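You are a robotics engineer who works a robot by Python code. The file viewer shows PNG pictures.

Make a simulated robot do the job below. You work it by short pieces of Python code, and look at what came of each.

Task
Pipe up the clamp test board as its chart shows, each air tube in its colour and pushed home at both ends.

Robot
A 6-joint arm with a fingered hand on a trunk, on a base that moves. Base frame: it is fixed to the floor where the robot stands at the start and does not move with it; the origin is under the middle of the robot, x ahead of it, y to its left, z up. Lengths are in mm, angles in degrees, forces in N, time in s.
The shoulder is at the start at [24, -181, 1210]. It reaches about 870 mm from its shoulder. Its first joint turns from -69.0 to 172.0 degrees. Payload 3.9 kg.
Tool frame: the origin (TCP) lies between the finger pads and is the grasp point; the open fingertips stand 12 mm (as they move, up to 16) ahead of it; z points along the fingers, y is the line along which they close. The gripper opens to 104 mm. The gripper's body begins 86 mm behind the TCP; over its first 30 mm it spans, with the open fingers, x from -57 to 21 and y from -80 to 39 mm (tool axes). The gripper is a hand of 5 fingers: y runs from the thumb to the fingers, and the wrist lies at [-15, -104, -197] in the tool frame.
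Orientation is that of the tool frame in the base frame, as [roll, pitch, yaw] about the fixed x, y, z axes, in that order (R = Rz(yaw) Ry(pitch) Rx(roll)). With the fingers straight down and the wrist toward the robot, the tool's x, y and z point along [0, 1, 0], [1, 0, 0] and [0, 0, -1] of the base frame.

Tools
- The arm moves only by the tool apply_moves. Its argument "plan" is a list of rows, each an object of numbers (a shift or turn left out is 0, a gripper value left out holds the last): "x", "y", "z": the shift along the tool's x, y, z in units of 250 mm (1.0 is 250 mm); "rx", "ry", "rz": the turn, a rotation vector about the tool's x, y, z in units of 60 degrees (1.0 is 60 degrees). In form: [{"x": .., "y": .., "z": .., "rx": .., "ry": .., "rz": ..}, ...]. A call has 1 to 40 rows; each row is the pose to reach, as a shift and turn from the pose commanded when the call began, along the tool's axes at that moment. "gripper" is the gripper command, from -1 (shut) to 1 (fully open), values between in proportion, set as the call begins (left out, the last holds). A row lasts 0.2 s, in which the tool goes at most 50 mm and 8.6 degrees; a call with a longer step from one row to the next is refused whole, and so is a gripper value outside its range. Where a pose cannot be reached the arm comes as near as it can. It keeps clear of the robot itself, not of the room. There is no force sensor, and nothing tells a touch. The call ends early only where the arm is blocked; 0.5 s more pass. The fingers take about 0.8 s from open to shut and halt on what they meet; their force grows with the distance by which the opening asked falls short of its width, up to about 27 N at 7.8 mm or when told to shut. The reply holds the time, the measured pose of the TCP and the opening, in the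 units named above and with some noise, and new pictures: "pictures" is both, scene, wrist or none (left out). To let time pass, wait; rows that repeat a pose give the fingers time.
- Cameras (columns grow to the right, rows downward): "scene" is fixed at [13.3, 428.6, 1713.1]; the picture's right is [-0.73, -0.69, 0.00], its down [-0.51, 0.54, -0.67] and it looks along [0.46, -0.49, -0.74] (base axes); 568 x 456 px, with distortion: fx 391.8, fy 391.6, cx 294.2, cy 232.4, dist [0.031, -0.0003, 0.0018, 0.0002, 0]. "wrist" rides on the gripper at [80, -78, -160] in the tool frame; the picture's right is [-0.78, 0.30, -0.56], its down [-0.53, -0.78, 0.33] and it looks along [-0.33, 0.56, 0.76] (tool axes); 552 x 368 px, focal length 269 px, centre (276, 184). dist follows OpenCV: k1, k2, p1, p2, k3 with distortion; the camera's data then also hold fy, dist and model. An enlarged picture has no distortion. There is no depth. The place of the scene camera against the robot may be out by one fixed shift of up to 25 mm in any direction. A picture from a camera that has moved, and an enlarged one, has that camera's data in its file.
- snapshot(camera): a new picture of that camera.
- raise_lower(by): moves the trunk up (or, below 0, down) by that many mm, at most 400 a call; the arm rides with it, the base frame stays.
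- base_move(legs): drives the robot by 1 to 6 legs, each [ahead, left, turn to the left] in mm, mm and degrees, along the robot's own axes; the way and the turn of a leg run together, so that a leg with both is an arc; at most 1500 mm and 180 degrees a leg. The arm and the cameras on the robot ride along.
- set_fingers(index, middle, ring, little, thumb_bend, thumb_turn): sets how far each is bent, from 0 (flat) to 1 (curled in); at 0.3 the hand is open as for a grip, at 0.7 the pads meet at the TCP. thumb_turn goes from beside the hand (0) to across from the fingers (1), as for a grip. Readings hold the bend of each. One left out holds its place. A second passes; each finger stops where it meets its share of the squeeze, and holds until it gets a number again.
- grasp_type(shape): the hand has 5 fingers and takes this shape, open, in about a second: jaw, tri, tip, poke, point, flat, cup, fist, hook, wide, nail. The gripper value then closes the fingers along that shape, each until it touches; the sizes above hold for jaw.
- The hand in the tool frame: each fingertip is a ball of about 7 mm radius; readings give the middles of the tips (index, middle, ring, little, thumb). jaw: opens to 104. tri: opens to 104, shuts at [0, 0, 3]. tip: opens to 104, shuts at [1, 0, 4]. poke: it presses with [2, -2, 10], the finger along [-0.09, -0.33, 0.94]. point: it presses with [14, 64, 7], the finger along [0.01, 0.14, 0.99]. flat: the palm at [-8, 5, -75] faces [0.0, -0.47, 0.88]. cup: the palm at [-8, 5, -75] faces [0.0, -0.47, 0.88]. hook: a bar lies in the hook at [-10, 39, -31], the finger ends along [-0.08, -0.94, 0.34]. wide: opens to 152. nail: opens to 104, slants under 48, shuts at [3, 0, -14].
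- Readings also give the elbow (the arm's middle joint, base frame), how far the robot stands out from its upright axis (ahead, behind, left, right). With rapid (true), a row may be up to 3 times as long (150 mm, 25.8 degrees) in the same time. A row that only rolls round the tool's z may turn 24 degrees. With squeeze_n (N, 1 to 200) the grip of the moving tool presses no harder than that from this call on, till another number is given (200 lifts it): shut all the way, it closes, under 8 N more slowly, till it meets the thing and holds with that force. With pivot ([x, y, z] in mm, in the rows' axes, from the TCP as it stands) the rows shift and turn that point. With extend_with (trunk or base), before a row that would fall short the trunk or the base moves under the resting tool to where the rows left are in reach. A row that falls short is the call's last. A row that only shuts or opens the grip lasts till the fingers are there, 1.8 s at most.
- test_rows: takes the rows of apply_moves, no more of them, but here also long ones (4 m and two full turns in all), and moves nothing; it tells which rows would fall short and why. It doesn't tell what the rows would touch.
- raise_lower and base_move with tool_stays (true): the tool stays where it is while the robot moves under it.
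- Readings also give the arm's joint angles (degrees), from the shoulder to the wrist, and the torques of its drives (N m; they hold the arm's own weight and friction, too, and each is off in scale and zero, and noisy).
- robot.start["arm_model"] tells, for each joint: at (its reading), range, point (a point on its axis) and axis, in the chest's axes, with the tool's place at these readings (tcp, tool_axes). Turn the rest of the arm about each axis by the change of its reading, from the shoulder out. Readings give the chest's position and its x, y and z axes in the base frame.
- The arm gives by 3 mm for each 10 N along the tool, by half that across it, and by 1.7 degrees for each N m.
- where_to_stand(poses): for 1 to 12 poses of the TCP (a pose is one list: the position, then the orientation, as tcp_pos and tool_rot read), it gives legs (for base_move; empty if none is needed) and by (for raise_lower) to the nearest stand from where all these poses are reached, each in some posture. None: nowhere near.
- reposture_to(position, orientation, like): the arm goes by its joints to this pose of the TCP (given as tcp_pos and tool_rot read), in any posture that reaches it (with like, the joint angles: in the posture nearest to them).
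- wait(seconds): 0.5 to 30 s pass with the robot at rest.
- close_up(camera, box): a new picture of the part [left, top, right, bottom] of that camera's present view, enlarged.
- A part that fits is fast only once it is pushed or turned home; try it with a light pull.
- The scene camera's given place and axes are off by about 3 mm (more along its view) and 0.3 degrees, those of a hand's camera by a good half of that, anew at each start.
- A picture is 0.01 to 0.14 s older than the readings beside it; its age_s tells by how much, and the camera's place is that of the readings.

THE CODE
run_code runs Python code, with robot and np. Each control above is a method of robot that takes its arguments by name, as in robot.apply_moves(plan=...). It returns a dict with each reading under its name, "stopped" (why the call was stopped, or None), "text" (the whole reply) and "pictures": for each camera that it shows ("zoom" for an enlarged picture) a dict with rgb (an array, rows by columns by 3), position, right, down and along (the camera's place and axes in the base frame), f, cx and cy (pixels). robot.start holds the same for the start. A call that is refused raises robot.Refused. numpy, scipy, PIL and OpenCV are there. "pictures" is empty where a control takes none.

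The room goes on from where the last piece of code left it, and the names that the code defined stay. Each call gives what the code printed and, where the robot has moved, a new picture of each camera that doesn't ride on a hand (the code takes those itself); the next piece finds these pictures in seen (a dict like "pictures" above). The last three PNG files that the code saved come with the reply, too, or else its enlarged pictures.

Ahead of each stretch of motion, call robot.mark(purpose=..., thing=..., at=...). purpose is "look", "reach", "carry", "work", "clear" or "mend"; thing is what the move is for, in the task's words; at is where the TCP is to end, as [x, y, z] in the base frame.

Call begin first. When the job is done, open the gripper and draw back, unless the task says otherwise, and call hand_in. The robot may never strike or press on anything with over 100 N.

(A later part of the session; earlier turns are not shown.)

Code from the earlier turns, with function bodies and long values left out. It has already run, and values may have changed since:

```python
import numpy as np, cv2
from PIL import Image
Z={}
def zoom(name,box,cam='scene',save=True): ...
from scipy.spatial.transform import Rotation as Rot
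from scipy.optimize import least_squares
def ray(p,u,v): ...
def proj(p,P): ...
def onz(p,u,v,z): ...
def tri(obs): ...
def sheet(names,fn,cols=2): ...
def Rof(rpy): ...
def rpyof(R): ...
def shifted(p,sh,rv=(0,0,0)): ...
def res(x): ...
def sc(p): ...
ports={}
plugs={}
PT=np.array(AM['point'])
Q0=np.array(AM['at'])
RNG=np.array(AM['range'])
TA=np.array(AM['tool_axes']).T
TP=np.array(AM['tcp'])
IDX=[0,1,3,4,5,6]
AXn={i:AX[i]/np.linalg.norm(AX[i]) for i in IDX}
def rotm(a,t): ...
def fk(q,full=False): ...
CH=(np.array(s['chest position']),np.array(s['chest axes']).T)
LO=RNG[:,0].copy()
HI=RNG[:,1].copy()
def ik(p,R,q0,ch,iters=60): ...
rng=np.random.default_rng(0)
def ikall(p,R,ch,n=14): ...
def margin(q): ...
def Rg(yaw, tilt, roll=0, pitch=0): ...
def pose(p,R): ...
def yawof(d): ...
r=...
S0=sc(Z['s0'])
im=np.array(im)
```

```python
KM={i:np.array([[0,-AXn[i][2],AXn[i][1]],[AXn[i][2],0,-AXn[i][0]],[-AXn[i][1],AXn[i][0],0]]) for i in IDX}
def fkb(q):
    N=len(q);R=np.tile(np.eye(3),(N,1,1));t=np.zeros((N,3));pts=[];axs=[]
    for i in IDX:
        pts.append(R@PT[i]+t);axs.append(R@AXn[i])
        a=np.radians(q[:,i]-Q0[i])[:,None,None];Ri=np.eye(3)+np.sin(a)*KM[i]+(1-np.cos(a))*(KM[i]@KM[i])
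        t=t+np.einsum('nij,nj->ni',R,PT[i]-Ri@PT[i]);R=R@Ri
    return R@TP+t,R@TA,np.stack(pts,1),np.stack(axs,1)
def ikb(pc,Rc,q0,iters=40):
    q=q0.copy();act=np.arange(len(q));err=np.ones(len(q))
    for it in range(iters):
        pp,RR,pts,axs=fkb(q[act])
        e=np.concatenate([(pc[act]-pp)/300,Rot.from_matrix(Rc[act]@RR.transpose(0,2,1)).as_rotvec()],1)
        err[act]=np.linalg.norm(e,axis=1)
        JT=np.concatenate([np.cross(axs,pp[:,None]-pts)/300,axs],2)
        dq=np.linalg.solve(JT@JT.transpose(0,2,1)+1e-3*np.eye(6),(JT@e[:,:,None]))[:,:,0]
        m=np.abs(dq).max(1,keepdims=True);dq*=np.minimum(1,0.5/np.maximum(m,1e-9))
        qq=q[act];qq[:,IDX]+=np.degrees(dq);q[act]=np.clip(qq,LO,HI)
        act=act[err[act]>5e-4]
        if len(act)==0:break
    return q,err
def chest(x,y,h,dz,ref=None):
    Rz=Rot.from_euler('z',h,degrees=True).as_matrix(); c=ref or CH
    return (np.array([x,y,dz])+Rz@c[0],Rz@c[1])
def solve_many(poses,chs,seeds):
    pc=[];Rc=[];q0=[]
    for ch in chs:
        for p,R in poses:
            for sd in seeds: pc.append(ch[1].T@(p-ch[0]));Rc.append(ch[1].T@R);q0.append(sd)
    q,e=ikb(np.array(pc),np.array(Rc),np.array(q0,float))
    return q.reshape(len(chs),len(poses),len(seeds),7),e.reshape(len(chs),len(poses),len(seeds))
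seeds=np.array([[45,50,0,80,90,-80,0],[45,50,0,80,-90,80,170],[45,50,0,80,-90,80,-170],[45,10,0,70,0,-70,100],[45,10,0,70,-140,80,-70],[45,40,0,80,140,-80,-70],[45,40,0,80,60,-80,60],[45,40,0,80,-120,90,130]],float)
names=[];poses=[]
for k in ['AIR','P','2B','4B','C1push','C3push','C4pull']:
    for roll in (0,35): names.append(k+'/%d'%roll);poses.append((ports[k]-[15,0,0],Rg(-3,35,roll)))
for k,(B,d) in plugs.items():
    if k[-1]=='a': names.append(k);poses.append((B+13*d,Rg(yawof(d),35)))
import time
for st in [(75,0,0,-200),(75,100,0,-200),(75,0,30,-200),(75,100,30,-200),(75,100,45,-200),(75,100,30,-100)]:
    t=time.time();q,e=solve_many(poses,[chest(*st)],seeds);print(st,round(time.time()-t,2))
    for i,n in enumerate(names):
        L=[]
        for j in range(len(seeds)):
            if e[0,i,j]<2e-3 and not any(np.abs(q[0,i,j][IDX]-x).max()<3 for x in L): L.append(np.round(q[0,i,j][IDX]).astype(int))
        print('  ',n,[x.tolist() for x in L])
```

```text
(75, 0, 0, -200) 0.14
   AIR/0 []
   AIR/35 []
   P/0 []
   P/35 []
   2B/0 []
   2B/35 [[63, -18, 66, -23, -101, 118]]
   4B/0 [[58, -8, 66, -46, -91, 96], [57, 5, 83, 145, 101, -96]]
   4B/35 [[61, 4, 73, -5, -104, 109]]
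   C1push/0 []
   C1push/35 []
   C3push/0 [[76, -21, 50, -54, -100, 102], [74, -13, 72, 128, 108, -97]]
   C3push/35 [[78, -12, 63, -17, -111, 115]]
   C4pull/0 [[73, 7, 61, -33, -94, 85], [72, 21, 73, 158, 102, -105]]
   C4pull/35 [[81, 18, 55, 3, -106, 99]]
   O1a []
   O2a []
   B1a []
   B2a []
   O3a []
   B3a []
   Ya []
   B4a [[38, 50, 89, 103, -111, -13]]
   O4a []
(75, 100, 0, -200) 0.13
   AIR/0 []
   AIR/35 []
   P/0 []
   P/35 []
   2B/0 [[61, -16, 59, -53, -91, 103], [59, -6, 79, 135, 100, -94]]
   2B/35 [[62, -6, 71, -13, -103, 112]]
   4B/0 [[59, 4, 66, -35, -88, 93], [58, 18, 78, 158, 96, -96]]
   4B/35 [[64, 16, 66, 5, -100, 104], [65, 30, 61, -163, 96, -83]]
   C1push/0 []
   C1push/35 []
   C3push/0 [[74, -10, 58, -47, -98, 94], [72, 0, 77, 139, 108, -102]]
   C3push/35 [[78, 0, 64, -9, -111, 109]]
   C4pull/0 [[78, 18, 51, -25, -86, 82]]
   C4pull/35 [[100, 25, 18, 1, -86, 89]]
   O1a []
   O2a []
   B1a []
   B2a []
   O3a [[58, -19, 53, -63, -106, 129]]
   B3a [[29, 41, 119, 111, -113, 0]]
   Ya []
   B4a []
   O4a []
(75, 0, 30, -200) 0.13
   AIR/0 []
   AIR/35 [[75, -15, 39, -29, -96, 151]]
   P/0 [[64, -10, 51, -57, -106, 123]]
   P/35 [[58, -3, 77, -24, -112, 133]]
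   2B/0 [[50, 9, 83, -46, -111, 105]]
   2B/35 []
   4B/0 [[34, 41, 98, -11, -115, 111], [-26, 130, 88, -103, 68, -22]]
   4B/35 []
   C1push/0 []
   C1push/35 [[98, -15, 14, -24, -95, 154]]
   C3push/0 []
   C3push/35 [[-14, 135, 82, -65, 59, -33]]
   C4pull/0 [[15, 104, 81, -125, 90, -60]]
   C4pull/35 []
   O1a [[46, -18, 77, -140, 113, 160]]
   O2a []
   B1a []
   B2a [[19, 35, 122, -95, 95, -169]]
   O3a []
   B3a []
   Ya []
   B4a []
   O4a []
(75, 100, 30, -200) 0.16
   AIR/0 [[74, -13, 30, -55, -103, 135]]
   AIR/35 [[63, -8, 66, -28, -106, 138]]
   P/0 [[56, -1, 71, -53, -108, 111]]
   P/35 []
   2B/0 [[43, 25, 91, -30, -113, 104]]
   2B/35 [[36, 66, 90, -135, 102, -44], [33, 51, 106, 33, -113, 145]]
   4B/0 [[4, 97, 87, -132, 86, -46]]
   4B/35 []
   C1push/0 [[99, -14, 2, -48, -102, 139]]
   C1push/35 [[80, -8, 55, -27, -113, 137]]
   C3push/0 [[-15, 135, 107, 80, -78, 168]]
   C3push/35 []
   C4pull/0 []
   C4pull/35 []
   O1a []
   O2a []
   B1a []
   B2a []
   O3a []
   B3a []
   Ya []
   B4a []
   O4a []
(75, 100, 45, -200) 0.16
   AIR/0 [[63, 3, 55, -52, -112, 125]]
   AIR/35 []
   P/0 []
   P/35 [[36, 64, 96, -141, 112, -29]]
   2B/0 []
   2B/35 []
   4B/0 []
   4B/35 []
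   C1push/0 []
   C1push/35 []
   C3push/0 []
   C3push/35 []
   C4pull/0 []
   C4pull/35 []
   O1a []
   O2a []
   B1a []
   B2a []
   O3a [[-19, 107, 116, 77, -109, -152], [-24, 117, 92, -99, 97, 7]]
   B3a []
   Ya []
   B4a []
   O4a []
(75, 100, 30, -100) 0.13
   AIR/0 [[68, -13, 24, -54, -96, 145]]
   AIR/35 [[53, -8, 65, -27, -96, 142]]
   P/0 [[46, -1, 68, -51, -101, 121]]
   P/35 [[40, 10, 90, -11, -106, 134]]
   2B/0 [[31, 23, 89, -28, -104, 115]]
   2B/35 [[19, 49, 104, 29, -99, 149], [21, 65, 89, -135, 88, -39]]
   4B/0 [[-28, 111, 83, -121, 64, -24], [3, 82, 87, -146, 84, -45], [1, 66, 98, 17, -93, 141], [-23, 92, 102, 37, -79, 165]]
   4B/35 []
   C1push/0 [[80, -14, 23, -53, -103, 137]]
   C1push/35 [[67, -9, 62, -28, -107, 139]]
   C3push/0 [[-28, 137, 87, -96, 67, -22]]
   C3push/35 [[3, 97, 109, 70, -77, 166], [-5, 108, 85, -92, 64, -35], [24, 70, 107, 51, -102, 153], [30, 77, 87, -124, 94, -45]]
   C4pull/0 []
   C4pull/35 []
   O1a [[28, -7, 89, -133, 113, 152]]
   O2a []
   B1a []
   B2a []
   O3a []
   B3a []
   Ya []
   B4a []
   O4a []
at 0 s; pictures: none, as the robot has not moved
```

```python
def marg(q): return np.minimum((q-LO)[...,IDX],(HI-q)[...,IDX]).min(-1)
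TILT=30
names=[];poses=[]
for k in ['AIR','P','2B','4B','C1push','C2push','C3push','C4pull']:
    names.append(k);poses.append((ports[k]-[15,0,0],Rg(-3,TILT,15)))
for k,(B,d) in plugs.items():
    if k[-1]=='a': names.append(k);poses.append((B+13*d,Rg(yawof(d),TILT)))
seedsA=np.array([[45,50,0,80,90,-80,0],[45,10,0,70,0,-70,100],[45,40,0,80,140,-80,-70],[45,40,0,80,60,-80,60],[45,0,0,60,-40,-80,130]],float)
print(' '*22,' '.join('%6s'%n for n in names))
for dz in (0,-70):
  for h in (0,20,40):
    sts=[(90,y,h,dz) for y in (-300,-150,0,150,300)]
    q,e=solve_many(poses,[chest(*st) for st in sts],seedsA)
    m=np.where(e<2e-3,marg(q),-1).max(-1)
    for st,mm in zip(sts,m): print('%22s'%str(st),' '.join('%6s'%('.' if x<0 else int(x)) for x in mm))
```

```text
AIR      P     2B     4B C1push C2push C3push C4pull    O1a    O2a    B1a    B2a    O3a    B3a     Ya    B4a    O4a
      (90, -300, 0, 0)      .      .      .      .      .      .      .      .      .      .      .      .      .      .      .      8      .
      (90, -150, 0, 0)      .      .      .     15      .      .      .     17      .      .      .      .      .      .      .     15      .
         (90, 0, 0, 0)      .      .      2     20      .      .     12     24      .      .      .      .      .      .      .     16      .
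       (90, 150, 0, 0)      .      0     17     36      .      0     21     37      .      .      .      .     11      9      .      .      .
       (90, 300, 0, 0)      0     14     33      .      .     17     29      .      .      .      .     11     25      6      .      .      .
     (90, -300, 20, 0)      .      .      .      9      .      .      .      6      .      .      .      .      .      .      .     23      .
     (90, -150, 20, 0)      .      .      7     20      .      .     10      5      .      .      .      .      .      4     18     32      9
        (90, 0, 20, 0)      .      6     22     22      .      7      6     16      .      .      .      2      9     15     23      .      .
      (90, 150, 20, 0)      6     19     22     34      4      9      8     36      .      .      .     12     11      .      .     20      .
      (90, 300, 20, 0)     19     22     32     47     11      8     22      .      .      .      .      .     17      .      8      .      .
     (90, -300, 40, 0)      .      .     16     10      .      .      4      9      .      .      .      .      .     14     11      .      .
     (90, -150, 40, 0)      .     15     12      9      .      9      .      .      .      .      .      7      .      7      .      .      .
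        (90, 0, 40, 0)      .     14      9      .     14      .      0      .      0      .      .      6      .      .      .      .      .
      (90, 150, 40, 0)     15      9      .      .      3      .      .      .      3      .      .      .      0      .      .      1      .
      (90, 300, 40, 0)     10     15      .      .      .      .      .      .     12     16      .      .      9      .      6      .      .
    (90, -300, 0, -70)      .      .      .      .      .      .      .      .      .      .      .      .      .      .      .      .      .
    (90, -150, 0, -70)      .      .      .     14      .      .      .     12      .      .      .      .      .      .      .     12      .
       (90, 0, 0, -70)      .      .      0     19      .      .      4     17      .      .      .      .      .      .      .     15      .
     (90, 150, 0, -70)      .      .     16     32      .      0     14     34      .      .      .      .     10     11      .      0      .
     (90, 300, 0, -70)      .     13     32     12      .     15     22      .      .      .      .     15     23      8      .      .      .
   (90, -300, 20, -70)      .      .      .      8      .      .      .      0      .      .      .      .      .      .      .     15      0
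   (90, -150, 20, -70)      .      .      6     12      .      .      4      .      .      .      .      .      3      .     10      .      .
      (90, 0, 20, -70)      .      5     13     12      .      7      0     17      .      .      .      .      2      8      .      .      .
    (90, 150, 20, -70)      5     15     12     25      4      2      0     42      .      .      .      4      3      .      .      7      .
    (90, 300, 20, -70)     16     13     22     43      5      1     24      .      .      .      .      .      8      .      .      .      .
   (90, -300, 40, -70)      .      .     12      1      .      .      .      .      .      .      .      .      .      4      3      .      .
   (90, -150, 40, -70)      .     14      3      .      .      3      .      .      .      5      .      3      .      0      .      .      .
      (90, 0, 40, -70)     15      6      .      .     11      .      .      .      .      .      .      .      .      .      .      .      .
    (90, 150, 40, -70)      7      0      .      .      .      .      .      .      .      .      .      .     18      .      .      .      .
    (90, 300, 40, -70)      1      .      .      .      .      .      .      .      3     25      .      .      .      .      .      .      .
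at 0 s; pictures: none, as the robot has not moved
```

```python
seedsAll=np.vstack([seedsA,[[45,40,0,80,-120,90,130],[45,50,0,80,-90,80,-170],[45,10,0,70,-140,80,-70],[0,100,0,90,-100,70,-20],[0,100,0,90,80,-70,160],[20,60,0,90,100,-90,-120]]])
xs=[200,280,360,440,520,600];ys=list(range(300,-601,-75))
def pmap(yaw,tilt,dz,z=814,roll=0,seeds=seedsAll):
    ps=[(np.array([x,y,z]),Rg(yaw,tilt,roll)) for x in xs[::-1] for y in ys]
    q,e=solve_many(ps,[chest(0,0,0,dz)],seeds)
    m=np.where(e<2e-3,marg(q),-1).max(-1)[0].reshape(len(xs),len(ys));return m
for tilt in (30,):
  for yaw in (-150,180,150,120,-60,-90):
    ms=[pmap(yaw,tilt,dz) for dz in (-70,30,130)]
    print('tilt',tilt,'yaw',yaw,' dz -70 | 30 | 130 ; ys',ys)
    for i,x in enumerate(xs[::-1]): print(x,' | '.join(' '.join('%2s'%('.' if v<0 else int(v)) for v in m[i]) for m in ms))
```

```text
tilt 30 yaw -150  dz -70 | 30 | 130 ; ys [300, 225, 150, 75, 0, -75, -150, -225, -300, -375, -450, -525, -600]
600  .  .  .  .  .  .  .  .  .  .  .  .  . |  .  .  .  .  .  .  .  .  .  .  .  .  . |  .  .  .  .  .  .  .  .  .  .  .  .  .
520  .  .  .  .  .  .  .  .  .  .  .  .  . |  .  .  .  .  .  .  .  .  .  .  .  .  . |  .  .  .  .  .  .  .  .  .  .  .  .  .
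440  .  .  .  .  .  .  .  .  .  .  .  .  . |  .  .  .  .  .  .  .  .  0  .  .  .  . |  .  .  .  .  .  .  .  .  .  .  .  .  .
360  .  .  .  .  .  .  .  .  .  .  .  .  . |  .  .  .  .  .  .  .  .  .  .  .  .  . |  .  .  .  .  2  0  .  .  0  .  .  .  .
280  .  .  .  .  .  .  .  .  6  6  4  .  . |  .  .  .  .  .  .  .  .  .  .  .  .  . |  .  .  .  .  .  .  .  .  .  .  0  .  .
200  .  .  .  .  .  .  .  4 13 17 19 15  2 |  .  .  .  .  .  .  .  .  .  .  .  .  . |  .  .  .  .  .  .  .  .  .  .  .  3  .
tilt 30 yaw 180  dz -70 | 30 | 130 ; ys [300, 225, 150, 75, 0, -75, -150, -225, -300, -375, -450, -525, -600]
600  .  .  .  .  .  .  .  .  .  .  .  .  . |  .  .  .  .  .  .  .  .  .  .  .  .  . |  .  .  .  .  .  .  .  .  .  .  .  .  .
520  .  .  .  . 10  3  1  .  .  .  .  .  . |  .  .  .  .  .  .  .  .  .  .  .  .  . |  .  .  .  .  .  .  .  .  .  .  .  .  .
440  .  .  3  .  .  .  .  .  .  .  .  .  . |  .  .  6 12  7  3  0  .  1  .  .  .  . |  .  .  .  . 11 15 14  .  .  .  .  .  .
360  .  .  .  .  .  .  .  0  2  .  .  .  . |  .  .  1  2  .  .  .  .  .  .  .  .  . |  .  .  5 12 13 10  8  7  8  .  .  .  .
280  .  .  .  .  .  .  . 10 11 10  5  .  . |  .  .  .  .  .  .  .  .  .  .  .  .  . |  .  .  1  9  8  7  6  6  6  5  6  .  .
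200  .  .  .  .  .  . 10 15 24  .  . 16  . |  .  .  .  .  .  .  1  6 13 15 10  .  . |  .  .  .  6  7  7  9 10 11 10  7  2  .
tilt 30 yaw 150  dz -70 | 30 | 130 ; ys [300, 225, 150, 75, 0, -75, -150, -225, -300, -375, -450, -525, -600]
600  .  .  .  . 15 18  .  .  .  .  .  .  . |  .  .  .  .  .  .  .  .  .  .  .  .  . |  .  .  .  .  .  .  .  .  .  .  .  .  .
520  .  1  8 15 15 12 10  8  8  .  .  .  . |  .  .  9 16 23 24 21 17  .  .  .  .  . |  .  .  .  .  .  .  .  .  .  .  .  .  .
440  .  .  3 10  8  8  8  7  5  2  .  .  . |  .  .  6 14 20 18 17 15 13 12  .  .  . |  .  .  9 16 23 30 27 26 19  .  .  .  .
360  .  .  .  4  4  8 11 15 17 13  4  .  . |  .  .  1 12 16 17 18 18 16 12  8  .  . |  .  .  6 14 23 27 26 24 22 19  .  .  .
280  .  .  .  .  2 11 20 29 33 30 29  7  . |  .  .  .  9 15 19 24 27 33 30 19  5  . |  .  .  2 12 24 28 29 29 26 22 16  .  .
200  .  .  .  .  2 12 19  .  .  .  .  .  1 |  .  .  .  5 17 25 33 40 27 31 30 20  . |  .  .  . 10 24 32 35 37 39 35 25 11  .
tilt 30 yaw 120  dz -70 | 30 | 130 ; ys [300, 225, 150, 75, 0, -75, -150, -225, -300, -375, -450, -525, -600]
600  .  2  7 10 12 22 23 30 22  .  .  .  . |  .  . 10 16 24 30 31 34  .  .  .  .  . |  .  .  .  .  .  .  .  .  .  .  .  .  .
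520  .  .  4  4  8 16 19 22 26 23 16  .  . |  .  0  7 15 17 22 29 33 34 27  .  .  . |  .  .  9 16 23 31 38 39 31  .  .  .  .
440  .  .  .  3  2 11 20 30 36 33 25 12  . |  .  .  2 13 12 22 29 34 36 34 26  .  . |  .  .  6 15 24 30 36 43 41 35  .  .  .
360  .  .  .  6  .  8 10 16 27 38 36 27  . |  .  .  . 10 10 21 23 28 37 50 40 23  . |  .  .  2 13 24 27 37 45 47 43 34  .  .
280  .  .  .  .  .  . 17  .  .  .  .  . 17 |  .  .  .  6 11 10 13 26 34 32 42 38  . |  .  .  . 11 24 27 32 41 49 49 44  .  .
200  .  .  .  .  .  2  .  .  .  .  .  .  . |  .  .  .  0 14  8 15  8  .  .  . 25 20 |  .  .  .  8 24 30 34 32 30 33 42 35  .
tilt 30 yaw -60  dz -70 | 30 | 130 ; ys [300, 225, 150, 75, 0, -75, -150, -225, -300, -375, -450, -525, -600]
600  .  .  .  .  .  .  .  .  7 12  .  .  . |  .  .  .  .  .  .  .  .  .  .  .  .  . |  .  .  .  .  .  .  .  .  .  .  .  .  .
520  .  .  .  .  .  .  .  .  .  .  2  9 20 |  .  .  .  .  .  .  .  4  7 10 15 18  . |  .  .  .  .  .  .  .  .  .  .  .  .  .
440  .  .  .  .  .  .  .  .  .  .  .  .  6 |  .  .  .  .  .  .  .  0  1  3  6 11 20 |  .  .  .  .  .  .  .  .  4  8 11 13  5
360  .  .  .  .  .  .  .  .  .  .  .  8 14 |  .  .  .  .  .  .  .  .  0  .  0  4 11 |  .  .  .  .  .  .  .  3 10 12 14 15 17
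280  .  .  .  .  .  .  .  .  .  .  8 16 15 |  .  .  .  .  .  .  .  .  3  .  .  0  8 |  .  .  .  .  .  .  .  0 11 11 13 12 12
200  .  .  .  .  .  .  .  .  .  .  .  .  . |  .  .  .  .  .  .  .  .  3  0  . 11 26 |  .  .  .  .  .  .  .  .  8 12  9  5  3
tilt 30 yaw -90  dz -70 | 30 | 130 ; ys [300, 225, 150, 75, 0, -75, -150, -225, -300, -375, -450, -525, -600]
600  .  .  .  .  .  .  .  .  .  .  .  .  . |  .  .  .  .  .  .  .  .  .  .  .  .  . |  .  .  .  .  .  .  .  .  .  .  .  .  .
520  .  .  .  .  .  .  .  .  .  .  .  .  . |  .  .  .  .  .  .  .  .  .  .  .  .  . |  .  .  .  .  .  .  .  .  .  .  .  .  .
440  .  .  .  .  .  .  .  .  .  .  .  .  4 |  .  .  .  .  .  .  .  .  .  .  .  .  . |  .  .  .  .  .  .  . 10  9  4  .  .  .
360  .  .  .  .  .  .  .  .  .  .  .  2  . |  .  .  .  .  .  .  .  .  .  .  .  .  3 |  .  .  .  .  .  .  .  .  .  .  .  .  .
280  .  .  .  .  .  .  .  .  .  .  7 12 12 |  .  .  .  .  .  .  .  .  .  .  .  .  . |  .  .  .  .  .  .  .  .  .  .  .  .  .
200  .  .  .  .  .  .  .  .  .  .  .  0  . |  .  .  .  .  .  .  .  .  .  .  .  .  4 |  .  .  .  .  .  .  .  .  .  .  .  0  2
at 0 s; pictures: none, as the robot has not moved
```

```python
zoom('x1',[100,285,195,361]);zoom('x2',[220,232,315,308]);zoom('x3',[260,160,365,244])
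for n in('x1','x2','x3'): Image.fromarray(Z[n]['rgb']).resize((1136,906),Image.BICUBIC).save(n+'.png')
```

```text
x1 (453, 568, 3) 2344.7 1155.3 -311.3
x2 (453, 568, 3) 2339.6 443.1 2.4
x3 (453, 568, 3) 2112.7 185.5 390.6
at 0 s; pictures: x1.png, x2.png, x3.png
```

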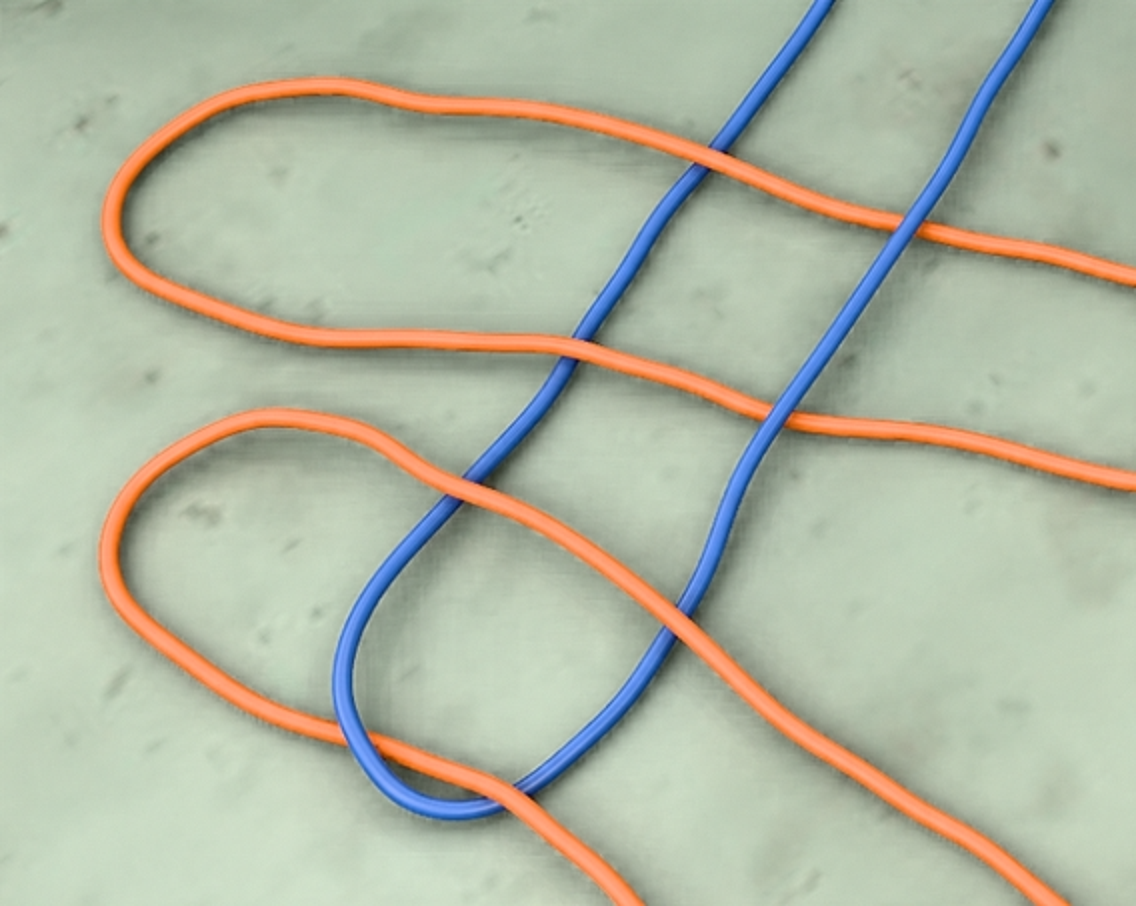

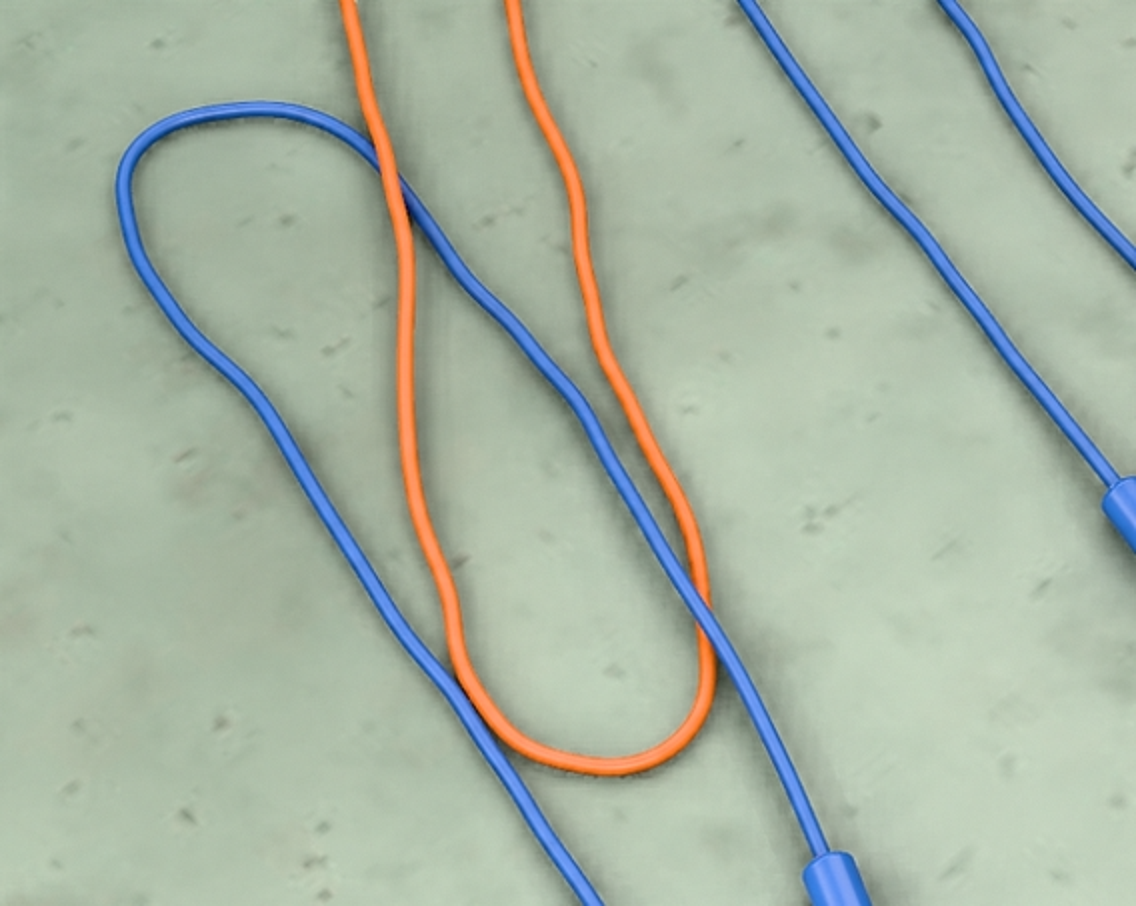

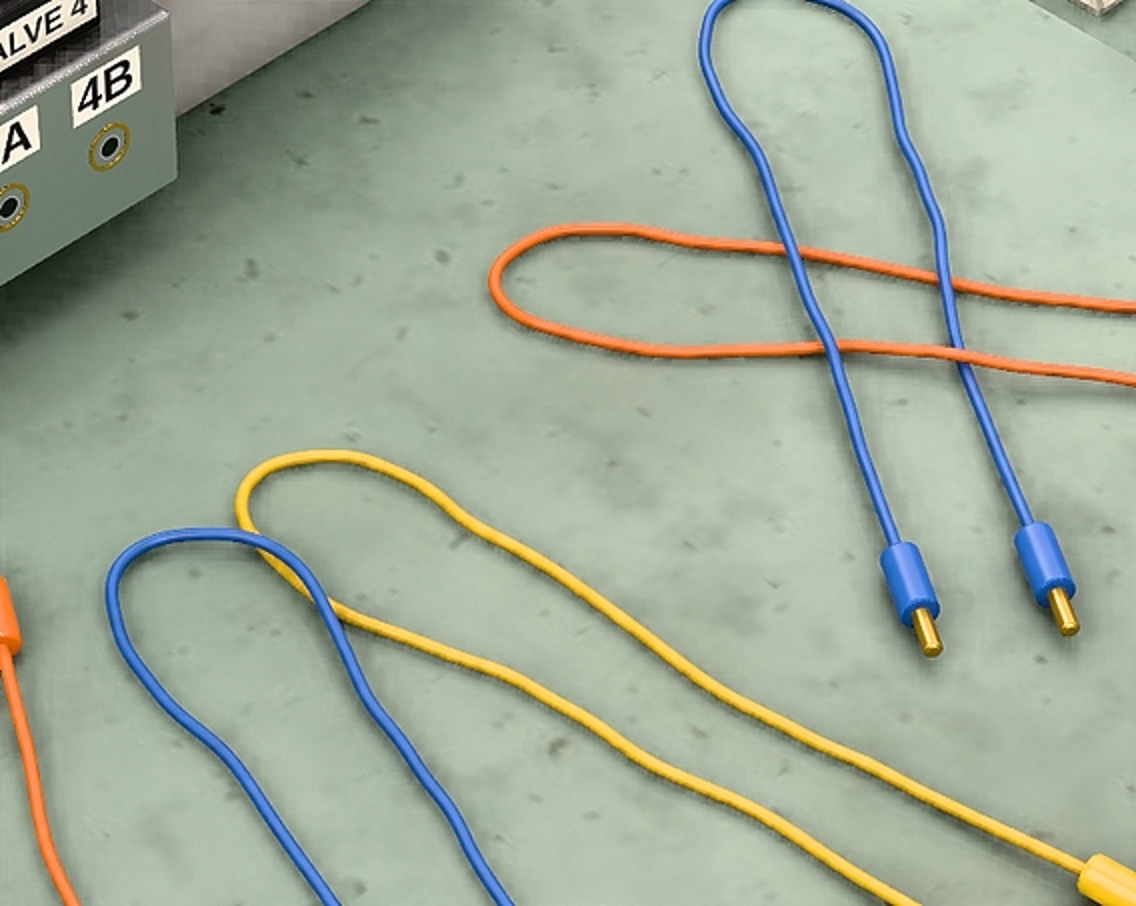

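```python
robot.mark(purpose='reach',thing='first air tube plug',at=[410,-100,815])
r=robot.grasp_type(shape='nail');print(r['text'])
r2=robot.snapshot(camera='wrist');Z['w1']=r2['pictures']['wrist'];Image.fromarray(Z['w1']['rgb']).resize((1104,736),Image.LANCZOS).save('w1.png')
zoom('hand',[440,0,568,102])
```

```text
time_s: 0.9
tcp_pos: [327.8, -581.5, 1286.1]
tool_rot: [-179.9, -0.2, 89.9]
opening: 98.3
shape: nail
bend: [0.31, 0.9, 0.93, 0.92, 0.3, 0.97]
fingertips: [[0.4, 58.2, 2.5], [-8.7, -4.1, -42.7], [-25.1, -7.2, -52.2], [-36.9, -8.9, -54.7], [0.1, -59.1, 2.6]]
joint angles: [46.5, 100.7, 0.0, 91.4, 100.7, -96.1, 1.3]
joint torques: [4.65, 13.14, 0.9, 1.11, -0.58, 0.82, 0.0]
elbow: [5.5, -509.1, 1273.0]
trunk travel left (down, up): [-315.0, 142.0]
robot x, y, heading: [0.6, 1.1, 0.1]
stands out: [395.0, 284.0, 284.0, 644.0]
chest position: [-15.3, -5.4, 1210.3]
chest axes: [[0.9985, 0.0002, -0.0542], [0.0, 1.0, 0.0045], [0.0542, -0.0045, 0.9985]]
hand (453, 568, 3) 1753.8 -640.8 1029.1
at 1 s; pictures: scene, w1.png, hand.png
```

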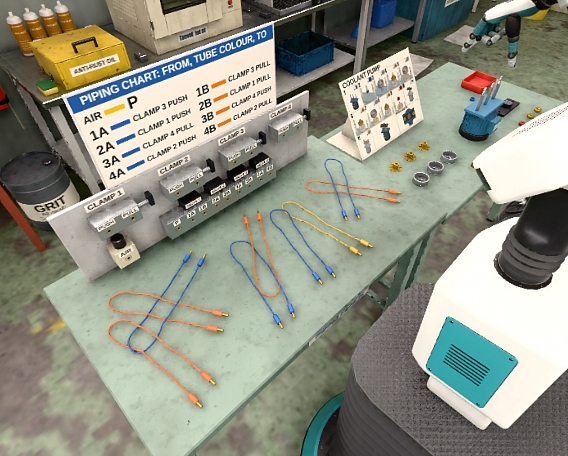

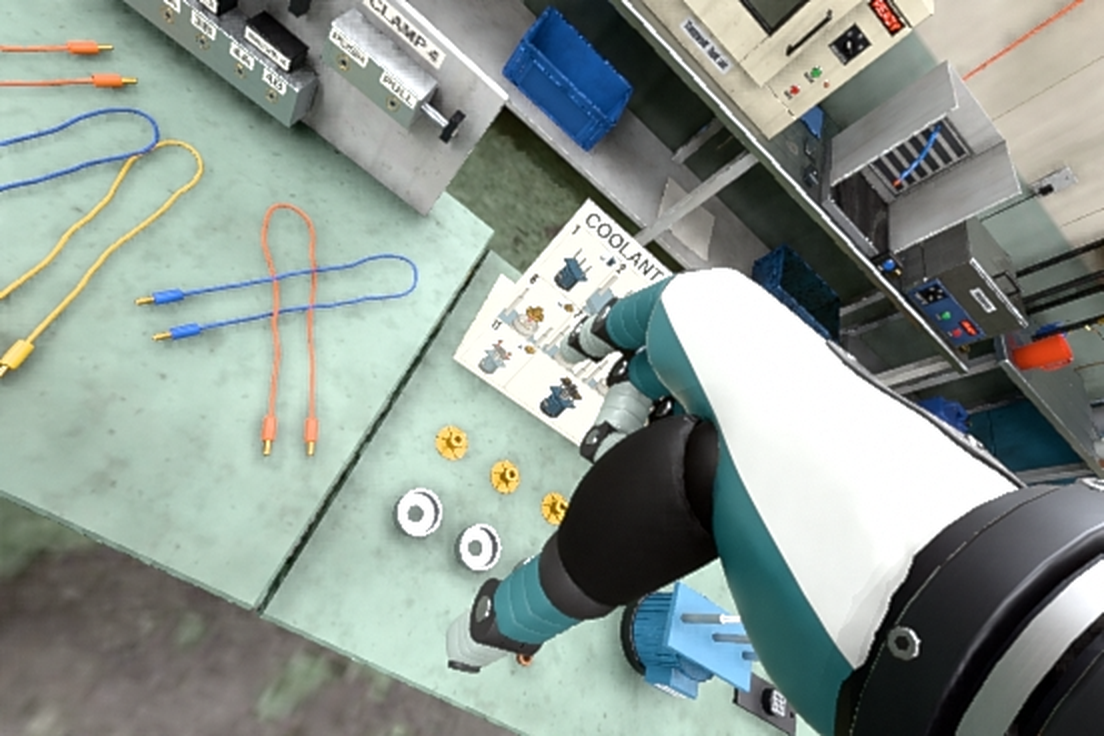

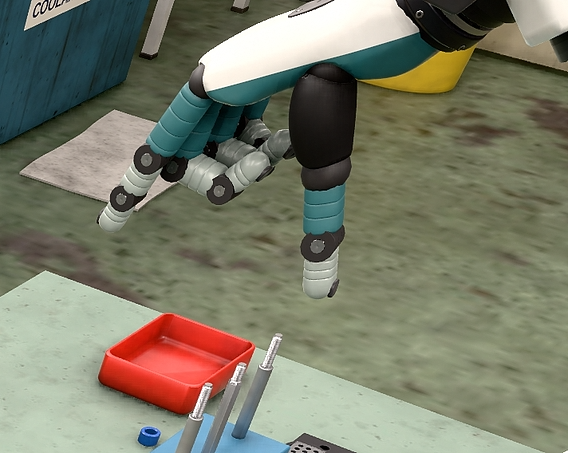

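```python
def onplane(p,u,v,P0,n):
    o,d=ray(p,u,v);return o+d*((np.array(P0)-o)@n)/(d@n)
BY=-3.3
NB=np.array([np.cos(np.radians(BY)),np.sin(np.radians(BY)),0]);LB=np.array([-NB[1],NB[0],0])
L=sc(Z['leg'])
for inset in (0,20,40):
    print(inset,[onplane(L,u,v,np.array([305.6+inset,0,0]),NB) for u,v in [(296,238),(240,415),(355,185),(303,350),(378,163),(322,338),(415,128),(444,100)]])
# the leg is upright: find the inset for which its edges keep y
TILT=30
def insposes(k,roll): return (ports[k]-13*NB,Rg(BY,TILT,roll))
def pickpose(k,tilt=None): 
    B,d=plugs[k];return (B+13*d,Rg(yawof(d),tilt or TILT))
def legclear(x,y):
    return min(np.hypot(x-340,max(0,abs(y-370)-35)),np.hypot(x-292,max(0,abs(y+535)-75)))-284
sts=[(x,y,h,dz) for x in (0,40,80) for y in range(-400,401,50) for h in (0,15,30,45,60,75) for dz in (0,60,120) if legclear(x,y)>10 and x<=85+0.058*y+(20 if h==0 else 0)]
print(len(sts))
pn=list(plugs);pp=[pickpose(k) for k in pn]
inn=[(k,r) for k in ports for r in (0,20,40)];ip=[insposes(*a) for a in inn]
t=time.time();q,e=solve_many(pp,[chest(*st) for st in sts],seedsA[:4]);MP=np.where(e<2e-3,marg(q),-1);QP=q;print(time.time()-t)
```

```text
0 [array([ 286.5, -330.9,  758.9]), array([ 286.4, -332.8,  485.8]), array([ 281.9, -411.4,  758.3]), array([ 281. , -426.9,  496.8]), array([ 280.1, -443.1,  760.6]), array([ 278.9, -463.4,  479.7]), array([ 277. , -495.8,  763.7]), array([ 274.6, -538. ,  767.4])]
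20 [array([ 303.8, -378.5,  698.3]), array([ 303.7, -380.5,  407.7]), array([ 298.8, -464.1,  697.7]), array([ 297.9, -480.7,  419.4]), array([ 296.9, -497.9,  700.2]), array([ 295.6, -519.5,  401.2]), array([ 293.7, -554.1,  703.5]), array([ 291.1, -598.9,  707.4])]
40 [array([ 321. , -426.1,  637.8]), array([ 320.9, -428.3,  329.6]), array([ 315.8, -516.9,  637.2]), array([ 314.8, -534.5,  342. ]), array([ 313.7, -552.7,  639.8]), array([ 312.4, -575.7,  322.7]), array([ 310.3, -612.3,  643.3]), array([ 307.6, -659.8,  647.4])]
678
31.476380586624146
at 1 s; pictures: none, as the robot has not moved
```

```python
t=time.time();q,e=solve_many(ip,[chest(*st) for st in sts],seedsA[[1,3,4]]);MI=np.where(e<2e-3,marg(q),-1);QI=q;print(time.time()-t)
mp=MP.max(-1);mi=MI.max(-1).reshape(len(sts),len(ports),3)
pk=list(ports)
seq=[('O3b','4B'),('O3a','4B'),('B3b','4A'),('O4a','3B'),('B4a','3A'),('B4b','C4pull'),('O4b','C4push'),('B2b','1A'),('O2b','1B'),('B1b','2A'),('O1b','2B'),('Ya','P'),('B1a','C1push'),('O1a','C1pull'),('B3a','C2push'),('O3a','C2pull'),('B2a','C3push'),('O2a','C3pull'),('Yb','AIR')]
for a,b in seq:
    m1=mp[:,pn.index(a)];m2=mi[:,pk.index(b)].max(-1);m=np.minimum(m1,m2);o=np.argsort(-m)[:4]
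    o1=np.argmax(m1)
    print(a,b,[(sts[i],int(m1[i]),int(m2[i])) for i in o],' pick best',sts[o1],int(m1[o1]))
```

```text
63.451749086380005
O3b 4B [((40, 250, 15, 0), 24, 25), ((40, 250, 30, 60), 21, 35), ((80, 150, 15, 60), 21, 47), ((40, 200, 15, 0), 21, 39)]  pick best (40, 350, 15, 0) 32
O3a 4B [((40, 250, 15, 0), 26, 25), ((40, 200, 15, 0), 23, 39), ((40, 250, 30, 60), 23, 35), ((80, 150, 15, 60), 23, 47)]  pick best (40, 350, 15, 0) 32
B3b 4A [((0, 0, 30, 120), 46, 45), ((80, 150, 15, 60), 43, 44), ((0, -50, 30, 120), 42, 45), ((40, 150, 15, 0), 42, 42)]  pick best (0, 50, 30, 120) 48
O4a 3B [((40, -150, 45, 120), 31, 27), ((0, -250, 45, 60), 29, 27), ((40, -200, 45, 120), 31, 25), ((80, -50, 45, 120), 26, 24)]  pick best (0, -300, 45, 60) 36
B4a 3A [((0, -50, 30, 120), 43, 40), ((40, 0, 30, 120), 40, 38), ((0, -100, 30, 60), 41, 37), ((0, 0, 30, 60), 37, 40)]  pick best (0, -200, 30, 120) 54
B4b C4pull [((0, -50, 30, 120), 44, 43), ((0, -100, 30, 120), 45, 39), ((40, -100, 15, 120), 38, 36), ((0, -200, 15, 120), 36, 36)]  pick best (0, -200, 30, 120) 55
O4b C4push [((0, -300, 45, 60), 25, 18), ((40, -200, 45, 120), 25, 17), ((0, -300, 45, 120), 17, 19), ((0, -150, 45, 60), 16, 18)]  pick best (0, -400, 60, 120) 33
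B2b 1A [((40, 350, 15, 60), 44, 44), ((40, 300, 15, 60), 44, 43), ((0, 150, 30, 120), 41, 41), ((0, 200, 30, 120), 39, 42)]  pick best (40, 300, 15, 60) 44
O2b 1B [((40, 400, 60, 120), 30, 24), ((0, 350, 60, 120), 20, 31), ((0, 300, 60, 120), 22, 19), ((40, -150, 60, 60), 18, 20)]  pick best (80, 0, 75, 60) 48
B1b 2A [((40, 400, 60, 60), 12, 14), ((40, 400, 30, 0), 3, 47), ((40, 350, 60, 120), 3, 20), ((40, 300, 60, 120), 4, 2)]  pick best (40, 250, 75, 60) 22
O1b 2B [((40, 300, 45, 120), 40, 47), ((40, 350, 45, 120), 40, 39), ((0, 350, 45, 60), 39, 42), ((0, 300, 45, 60), 37, 43)]  pick best (0, 0, 75, 120) 54
Ya P [((40, 100, 30, 120), 34, 34), ((0, 100, 30, 60), 33, 36), ((80, 150, 30, 120), 31, 33), ((0, 50, 30, 60), 38, 31)]  pick best (0, -200, 45, 120) 43
B1a C1push [((80, 50, 60, 0), 1, 0), ((80, 150, 15, 60), -1, 5), ((80, 150, 15, 120), -1, 6), ((80, 150, 30, 0), -1, 12)]  pick best (40, 250, 75, 0) 12
O1a C1pull [((0, 400, 45, 120), 45, 28), ((0, 350, 45, 120), 42, 26), ((0, 100, 45, 120), 26, 28), ((0, 400, 45, 60), 35, 26)]  pick best (0, 0, 75, 120) 51
B3a C2push [((0, 250, 30, 120), 34, 34), ((40, 300, 30, 120), 33, 35), ((0, 50, 30, 120), 46, 33), ((0, 200, 30, 120), 42, 33)]  pick best (0, 100, 30, 120) 48
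O3a C2pull [((40, 400, 30, 0), 31, 43), ((40, 350, 15, 0), 32, 28), ((0, 350, 30, 0), 32, 28), ((40, 400, 30, 60), 28, 45)]  pick best (40, 350, 15, 0) 32
B2a C3push [((0, 250, 30, 120), 46, 43), ((0, 200, 30, 120), 46, 42), ((0, 300, 30, 120), 43, 40), ((40, 350, 15, 0), 41, 39)]  pick best (0, -300, 75, 120) 48
O2a C3pull [((40, 0, 45, 120), 17, 15), ((40, 400, 45, 120), 14, 31), ((40, 350, 45, 120), 13, 15), ((40, 100, 30, 120), 12, 36)]  pick best (40, 50, 75, 60) 45
Yb AIR [((0, 150, 30, 0), 25, 26), ((40, 150, 30, 60), 27, 24), ((80, 150, 30, 120), 27, 22), ((40, 150, 45, 120), 27, 21)]  pick best (0, -200, 45, 120) 44
at 1 s; pictures: none, as the robot has not moved
```

```python
ST={}
LOG=[]
def upd(r,show=True):
    ST['r']=r;ST['p']=np.array(r['tcp_pos'],float);ST['R']=Rof(r['tool_rot']);ST['q']=np.array(r['joint angles'],float)
    ST['ch']=(np.array(r['chest position'],float),Rot.from_matrix(np.array(r['chest axes']).T).as_matrix());ST['base']=np.array(r['robot x, y, heading'],float)
    ST['tips']=np.array(r['fingertips'],float);LOG.append({k:v for k,v in r.items() if k not in('pictures','text')})
    if show: print('t',r['time_s'],'stop',r['stopped'],'tcp',r['tcp_pos'],r['tool_rot'],'open',r['opening'],'idx',r['fingertips'][0],'thumb',r['fingertips'][4],'\n  q',r['joint angles'],'base',r['robot x, y, heading'],'chest',r['chest position'])
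    return r
robot.mark(purpose='reach',thing='orange air tube plug for 4B',at=[688,-141,815])
r=upd(robot.raise_lower(by=70));print(r['text'])
```

```text
t 2.3 stop None tcp [327.5, -582.8, 1356.2] [-179.9, -0.2, 89.9] open 98.3 idx [0.4, 58.2, 2.5] thumb [0.0, -60.1, 2.2] 
  q [38.6, 104.4, 0.0, 90.5, 104.2, -90.7, 0.4] base [0.6, 1.1, 0.1] chest [-25.8, -6.2, 1281.4]
time_s: 2.3
tcp_pos: [327.5, -582.8, 1356.2]
tool_rot: [-179.9, -0.2, 89.9]
opening: 98.3
shape: nail
bend: [0.31, 0.93, 0.95, 0.96, 0.3, 0.97]
fingertips: [[0.4, 58.2, 2.5], [-9.0, -3.6, -47.0], [-24.2, -6.8, -55.9], [-37.2, -8.8, -61.8], [0.0, -60.1, 2.2]]
joint angles: [38.6, 104.4, 0.0, 90.5, 104.2, -90.7, 0.4]
joint torques: [3.9, 14.2, 0.83, 0.73, -0.56, 0.8, 0.07]
elbow: [-11.3, -502.7, 1367.0]
trunk travel left (down, up): [-385.0, 72.0]
robot x, y, heading: [0.6, 1.1, 0.1]
stands out: [395.0, 284.0, 284.0, 645.0]
chest position: [-25.8, -6.2, 1281.4]
chest axes: [[0.9999, 0.0001, -0.015], [-0.0001, 1.0, 0.0048], [0.015, -0.0048, 0.9999]]
at 2 s; pictures: scene
```

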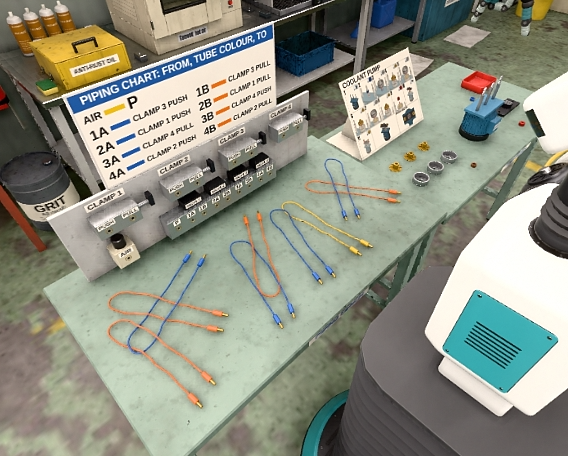

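```python
from scipy.spatial.transform import Slerp
from scipy.interpolate import PchipInterpolator
def chref():
    b=ST['base'];Rz=Rot.from_euler('z',b[2],degrees=True).as_matrix()
    return (Rz.T@(ST['ch'][0]-[b[0],b[1],0]),Rz.T@ST['ch'][1])
def gpar(R):
    # inverse of Rg for pitch 0: yaw, tilt, roll from the tool's axes (nearest fit)
    f=least_squares(lambda x:Rot.from_matrix(Rg(*x)@R.T).as_rotvec(),[yawof(R[:,0]),10,0]);return f.x
# a waypoint: x,y,z,yaw,tilt,roll,pitch
def wp(p,yaw,tilt=None,roll=0,pitch=0): return np.r_[p,yaw,TILT if tilt is None else tilt,roll,pitch].astype(float)
def wpose(w): return w[:3].copy(),Rg(*w[3:7])
def dense(ws,vl=40,va=7.5,ease=True):
    ws=np.array(ws);d=[0]
    for a,b in zip(ws[:-1],ws[1:]):
        d.append(d[-1]+max(np.linalg.norm(b[:3]-a[:3])/vl,np.linalg.norm(b[3:]-a[3:])/va,1e-3))
    f=PchipInterpolator(d,ws);u=np.linspace(0,d[-1],400);W=f(u)
    Rs=Rot.from_euler('z',W[:,3:4],degrees=True)*Rot.from_euler('y',-W[:,6:7],degrees=True)*Rot.from_euler('x',W[:,5:6],degrees=True)*Rot.from_euler('y',-W[:,4:5],degrees=True)
    c=np.r_[0,np.cumsum(np.maximum(np.linalg.norm(np.diff(W[:,:3],axis=0),axis=1)/vl,np.degrees((Rs[1:]*Rs[:-1].inv()).magnitude())/va))]
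    n=max(1,int(np.ceil(c[-1])));tt=np.linspace(0,c[-1],n+1)
    if ease and n>=4:
        w=np.r_[0.5,np.ones(n-1),0.5];tt=np.r_[0,np.cumsum(w)]/w.sum()*c[-1]
    return [f(np.interp(t,c,u)) for t in tt[1:]]
def track(poses,chs,q0):
    N=len(chs);q=np.tile(q0,(N,1)).astype(float) if np.ndim(q0)==1 else q0.copy()
    C0=np.array([c[0] for c in chs]);C1=np.array([c[1] for c in chs]).transpose(0,2,1)
    Q=[];E=[];S=[]
    for p,R in poses:
        pc=np.einsum('nij,nj->ni',C1,p-C0);Rc=C1@R
        q,e=ikb(pc,Rc,q,iters=12);pp,RR,pts,axs=fkb(q)
        JT=np.concatenate([np.cross(axs,pts[:,4:5]-pts)/300,axs],2)
        Q.append(q);E.append(e);S.append(np.linalg.svd(JT,compute_uv=False)[:,-1])
    return np.stack(Q,1),np.stack(E,1),np.stack(S,1)
def pickw(B,d,up=0,back=0,yaw=None): return wp(B+13*d+[0,0,up]-back*d,yawof(d) if yaw is None else yaw)
def insw(k,off,roll=15,up=0): return wp(ports[k]-(13+off)*NB+[0,0,up],BY,None,roll)
CR=chref()
def cands(xs=(0,30,60,80,100),ys=range(-400,401,50),hs=(0,10,20,30,40,50,60)):
    return [(x,y,h) for x in xs for y in ys for h in hs if legclear(x,y)>10 and x<=88+0.058*y+(15 if h<=10 else 0)]
def rank(ws,sts,top=8,seeds=seedsA,show=True):
    path=[wpose(ws[0])]+[wpose(w) for w in dense(ws,60,12,False)]
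    chs=[chest(x,y,h,0,CR) for x,y,h in sts]
    q,e=solve_many(path[:1],chs,seeds);ii,jj=np.nonzero(e[:,0]<2e-3)
    keep=[];seen=set()
    for i,j in zip(ii,jj):
        key=(i,tuple(np.round(q[i,0,j]/5).astype(int)))
        if key not in seen: seen.add(key);keep.append((i,j))
    if not keep: print('none');return []
    Q,E,S=track(path,[chs[i] for i,j in keep],np.array([q[i,0,j] for i,j in keep]))
    out=[]
    for n,(i,j) in enumerate(keep):
        if E[n].max()<3e-3:
            m=marg(Q[n]).min();sv=S[n].min();out.append((min(m,sv*200),sts[i],m,sv,Q[n][0],Q[n][-1],np.abs(np.diff(Q[n],axis=0)).max()))
    out.sort(key=lambda a:-a[0])
    if show:
        for o in out[:top]: print(o[1],'marg %.0f sv %.2f step %.0f'%(o[2],o[3],o[6]),np.round(o[4][IDX]).astype(int),np.round(o[5][IDX]).astype(int))
    return out
for roll in (0,15,30):
    print('roll',roll)
    ws=[pickw(*plugs['O3b'],up=80,back=30),pickw(*plugs['O3b']),pickw(*plugs['O3b'],up=50),insw('4B',70,roll),insw('4B',0,roll),insw('4B',70,roll),wp([600,-200,950],60),pickw(*plugs['B3b'],up=80),pickw(*plugs['B3b']),pickw(*plugs['B3b'],up=80),wp([560,-200,920],80),insw('4A',70,roll),insw('4A',0,roll)]
    o=rank(ws,cands(ys=range(-100,351,50)))
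```

```text
roll 0
(80, 50, 10) marg 11 sv 0.09 step 22 [  38  -12   52  -54 -103  147] [ 39   4  45 -42 -69 121]
(60, 50, 10) marg 11 sv 0.12 step 26 [  43  -11   44  -52 -101  150] [ 45   5  35 -43 -65 125]
(100, 150, 0) marg 10 sv 0.22 step 26 [ 37 -11  55 -55 -97 139] [ 45   4  36 -41 -59 117]
(80, 150, 0) marg 7 sv 0.12 step 34 [ 41 -11  47 -54 -95 141] [ 53   4  20 -45 -53 123]
(80, 0, 10) marg 7 sv 0.16 step 23 [  42  -16   45  -55 -104  152] [ 41   0  44 -46 -71 125]
(100, 100, 0) marg 7 sv 0.22 step 24 [ 38 -16  51 -59 -98 142] [ 43   0  39 -45 -62 119]
(80, 100, 0) marg 6 sv 0.10 step 30 [ 43 -15  43 -57 -96 146] [ 50   0  25 -48 -58 124]
(60, 100, 10) marg 15 sv 0.03 step 31 [  40   -6   50  -50 -100  145] [ 45   9  35 -39 -62 122]
roll 15
(80, 50, 10) marg 11 sv 0.09 step 21 [  38  -12   52  -54 -103  147] [ 38   8  54 -22 -71 116]
(60, 50, 10) marg 11 sv 0.13 step 28 [  43  -11   44  -52 -101  150] [ 43   8  45 -23 -67 118]
(100, 150, 0) marg 10 sv 0.23 step 25 [ 37 -11  55 -55 -97 139] [ 45   8  42 -20 -62 108]
(80, 150, 0) marg 7 sv 0.15 step 32 [ 41 -11  47 -54 -95 141] [ 53   8  28 -22 -56 111]
(80, 0, 10) marg 7 sv 0.16 step 26 [  42  -16   45  -55 -104  152] [ 39   3  54 -27 -73 119]
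(100, 100, 0) marg 7 sv 0.23 step 23 [ 38 -16  51 -59 -98 142] [ 43   3  46 -25 -65 111]
(80, 100, 0) marg 6 sv 0.11 step 28 [ 43 -15  43 -57 -96 146] [ 49   3  34 -26 -60 114]
(100, 0, 10) marg 6 sv 0.17 step 21 [  37  -17   52  -58 -106  150] [ 34   3  61 -27 -76 118]
roll 30
(80, 50, 10) marg 11 sv 0.09 step 22 [  38  -12   52  -54 -103  147] [ 37  14  59  -2 -73 114]
(60, 50, 10) marg 11 sv 0.12 step 28 [  43  -11   44  -52 -101  150] [ 42  13  50  -3 -69 114]
(100, 150, 0) marg 10 sv 0.22 step 26 [ 37 -11  55 -55 -97 139] [ 47  13  42   0 -65 103]
(80, 150, 0) marg 7 sv 0.11 step 35 [ 41 -11  47 -54 -95 141] [ 56  12  26  -2 -57 102]
(80, 0, 10) marg 7 sv 0.16 step 27 [  42  -16   45  -55 -104  152] [ 37   8  60  -8 -75 117]
(100, 100, 0) marg 7 sv 0.22 step 23 [ 38 -16  51 -59 -98 142] [ 44   8  49  -4 -68 107]
(80, 100, 0) marg 6 sv 0.10 step 29 [ 43 -15  43 -57 -96 146] [ 50   7  37  -5 -63 107]
(100, 0, 10) marg 6 sv 0.17 step 22 [  37  -17   52  -58 -106  150] [ 33   8  67  -7 -78 117]
at 2 s; pictures: none, as the robot has not moved
```

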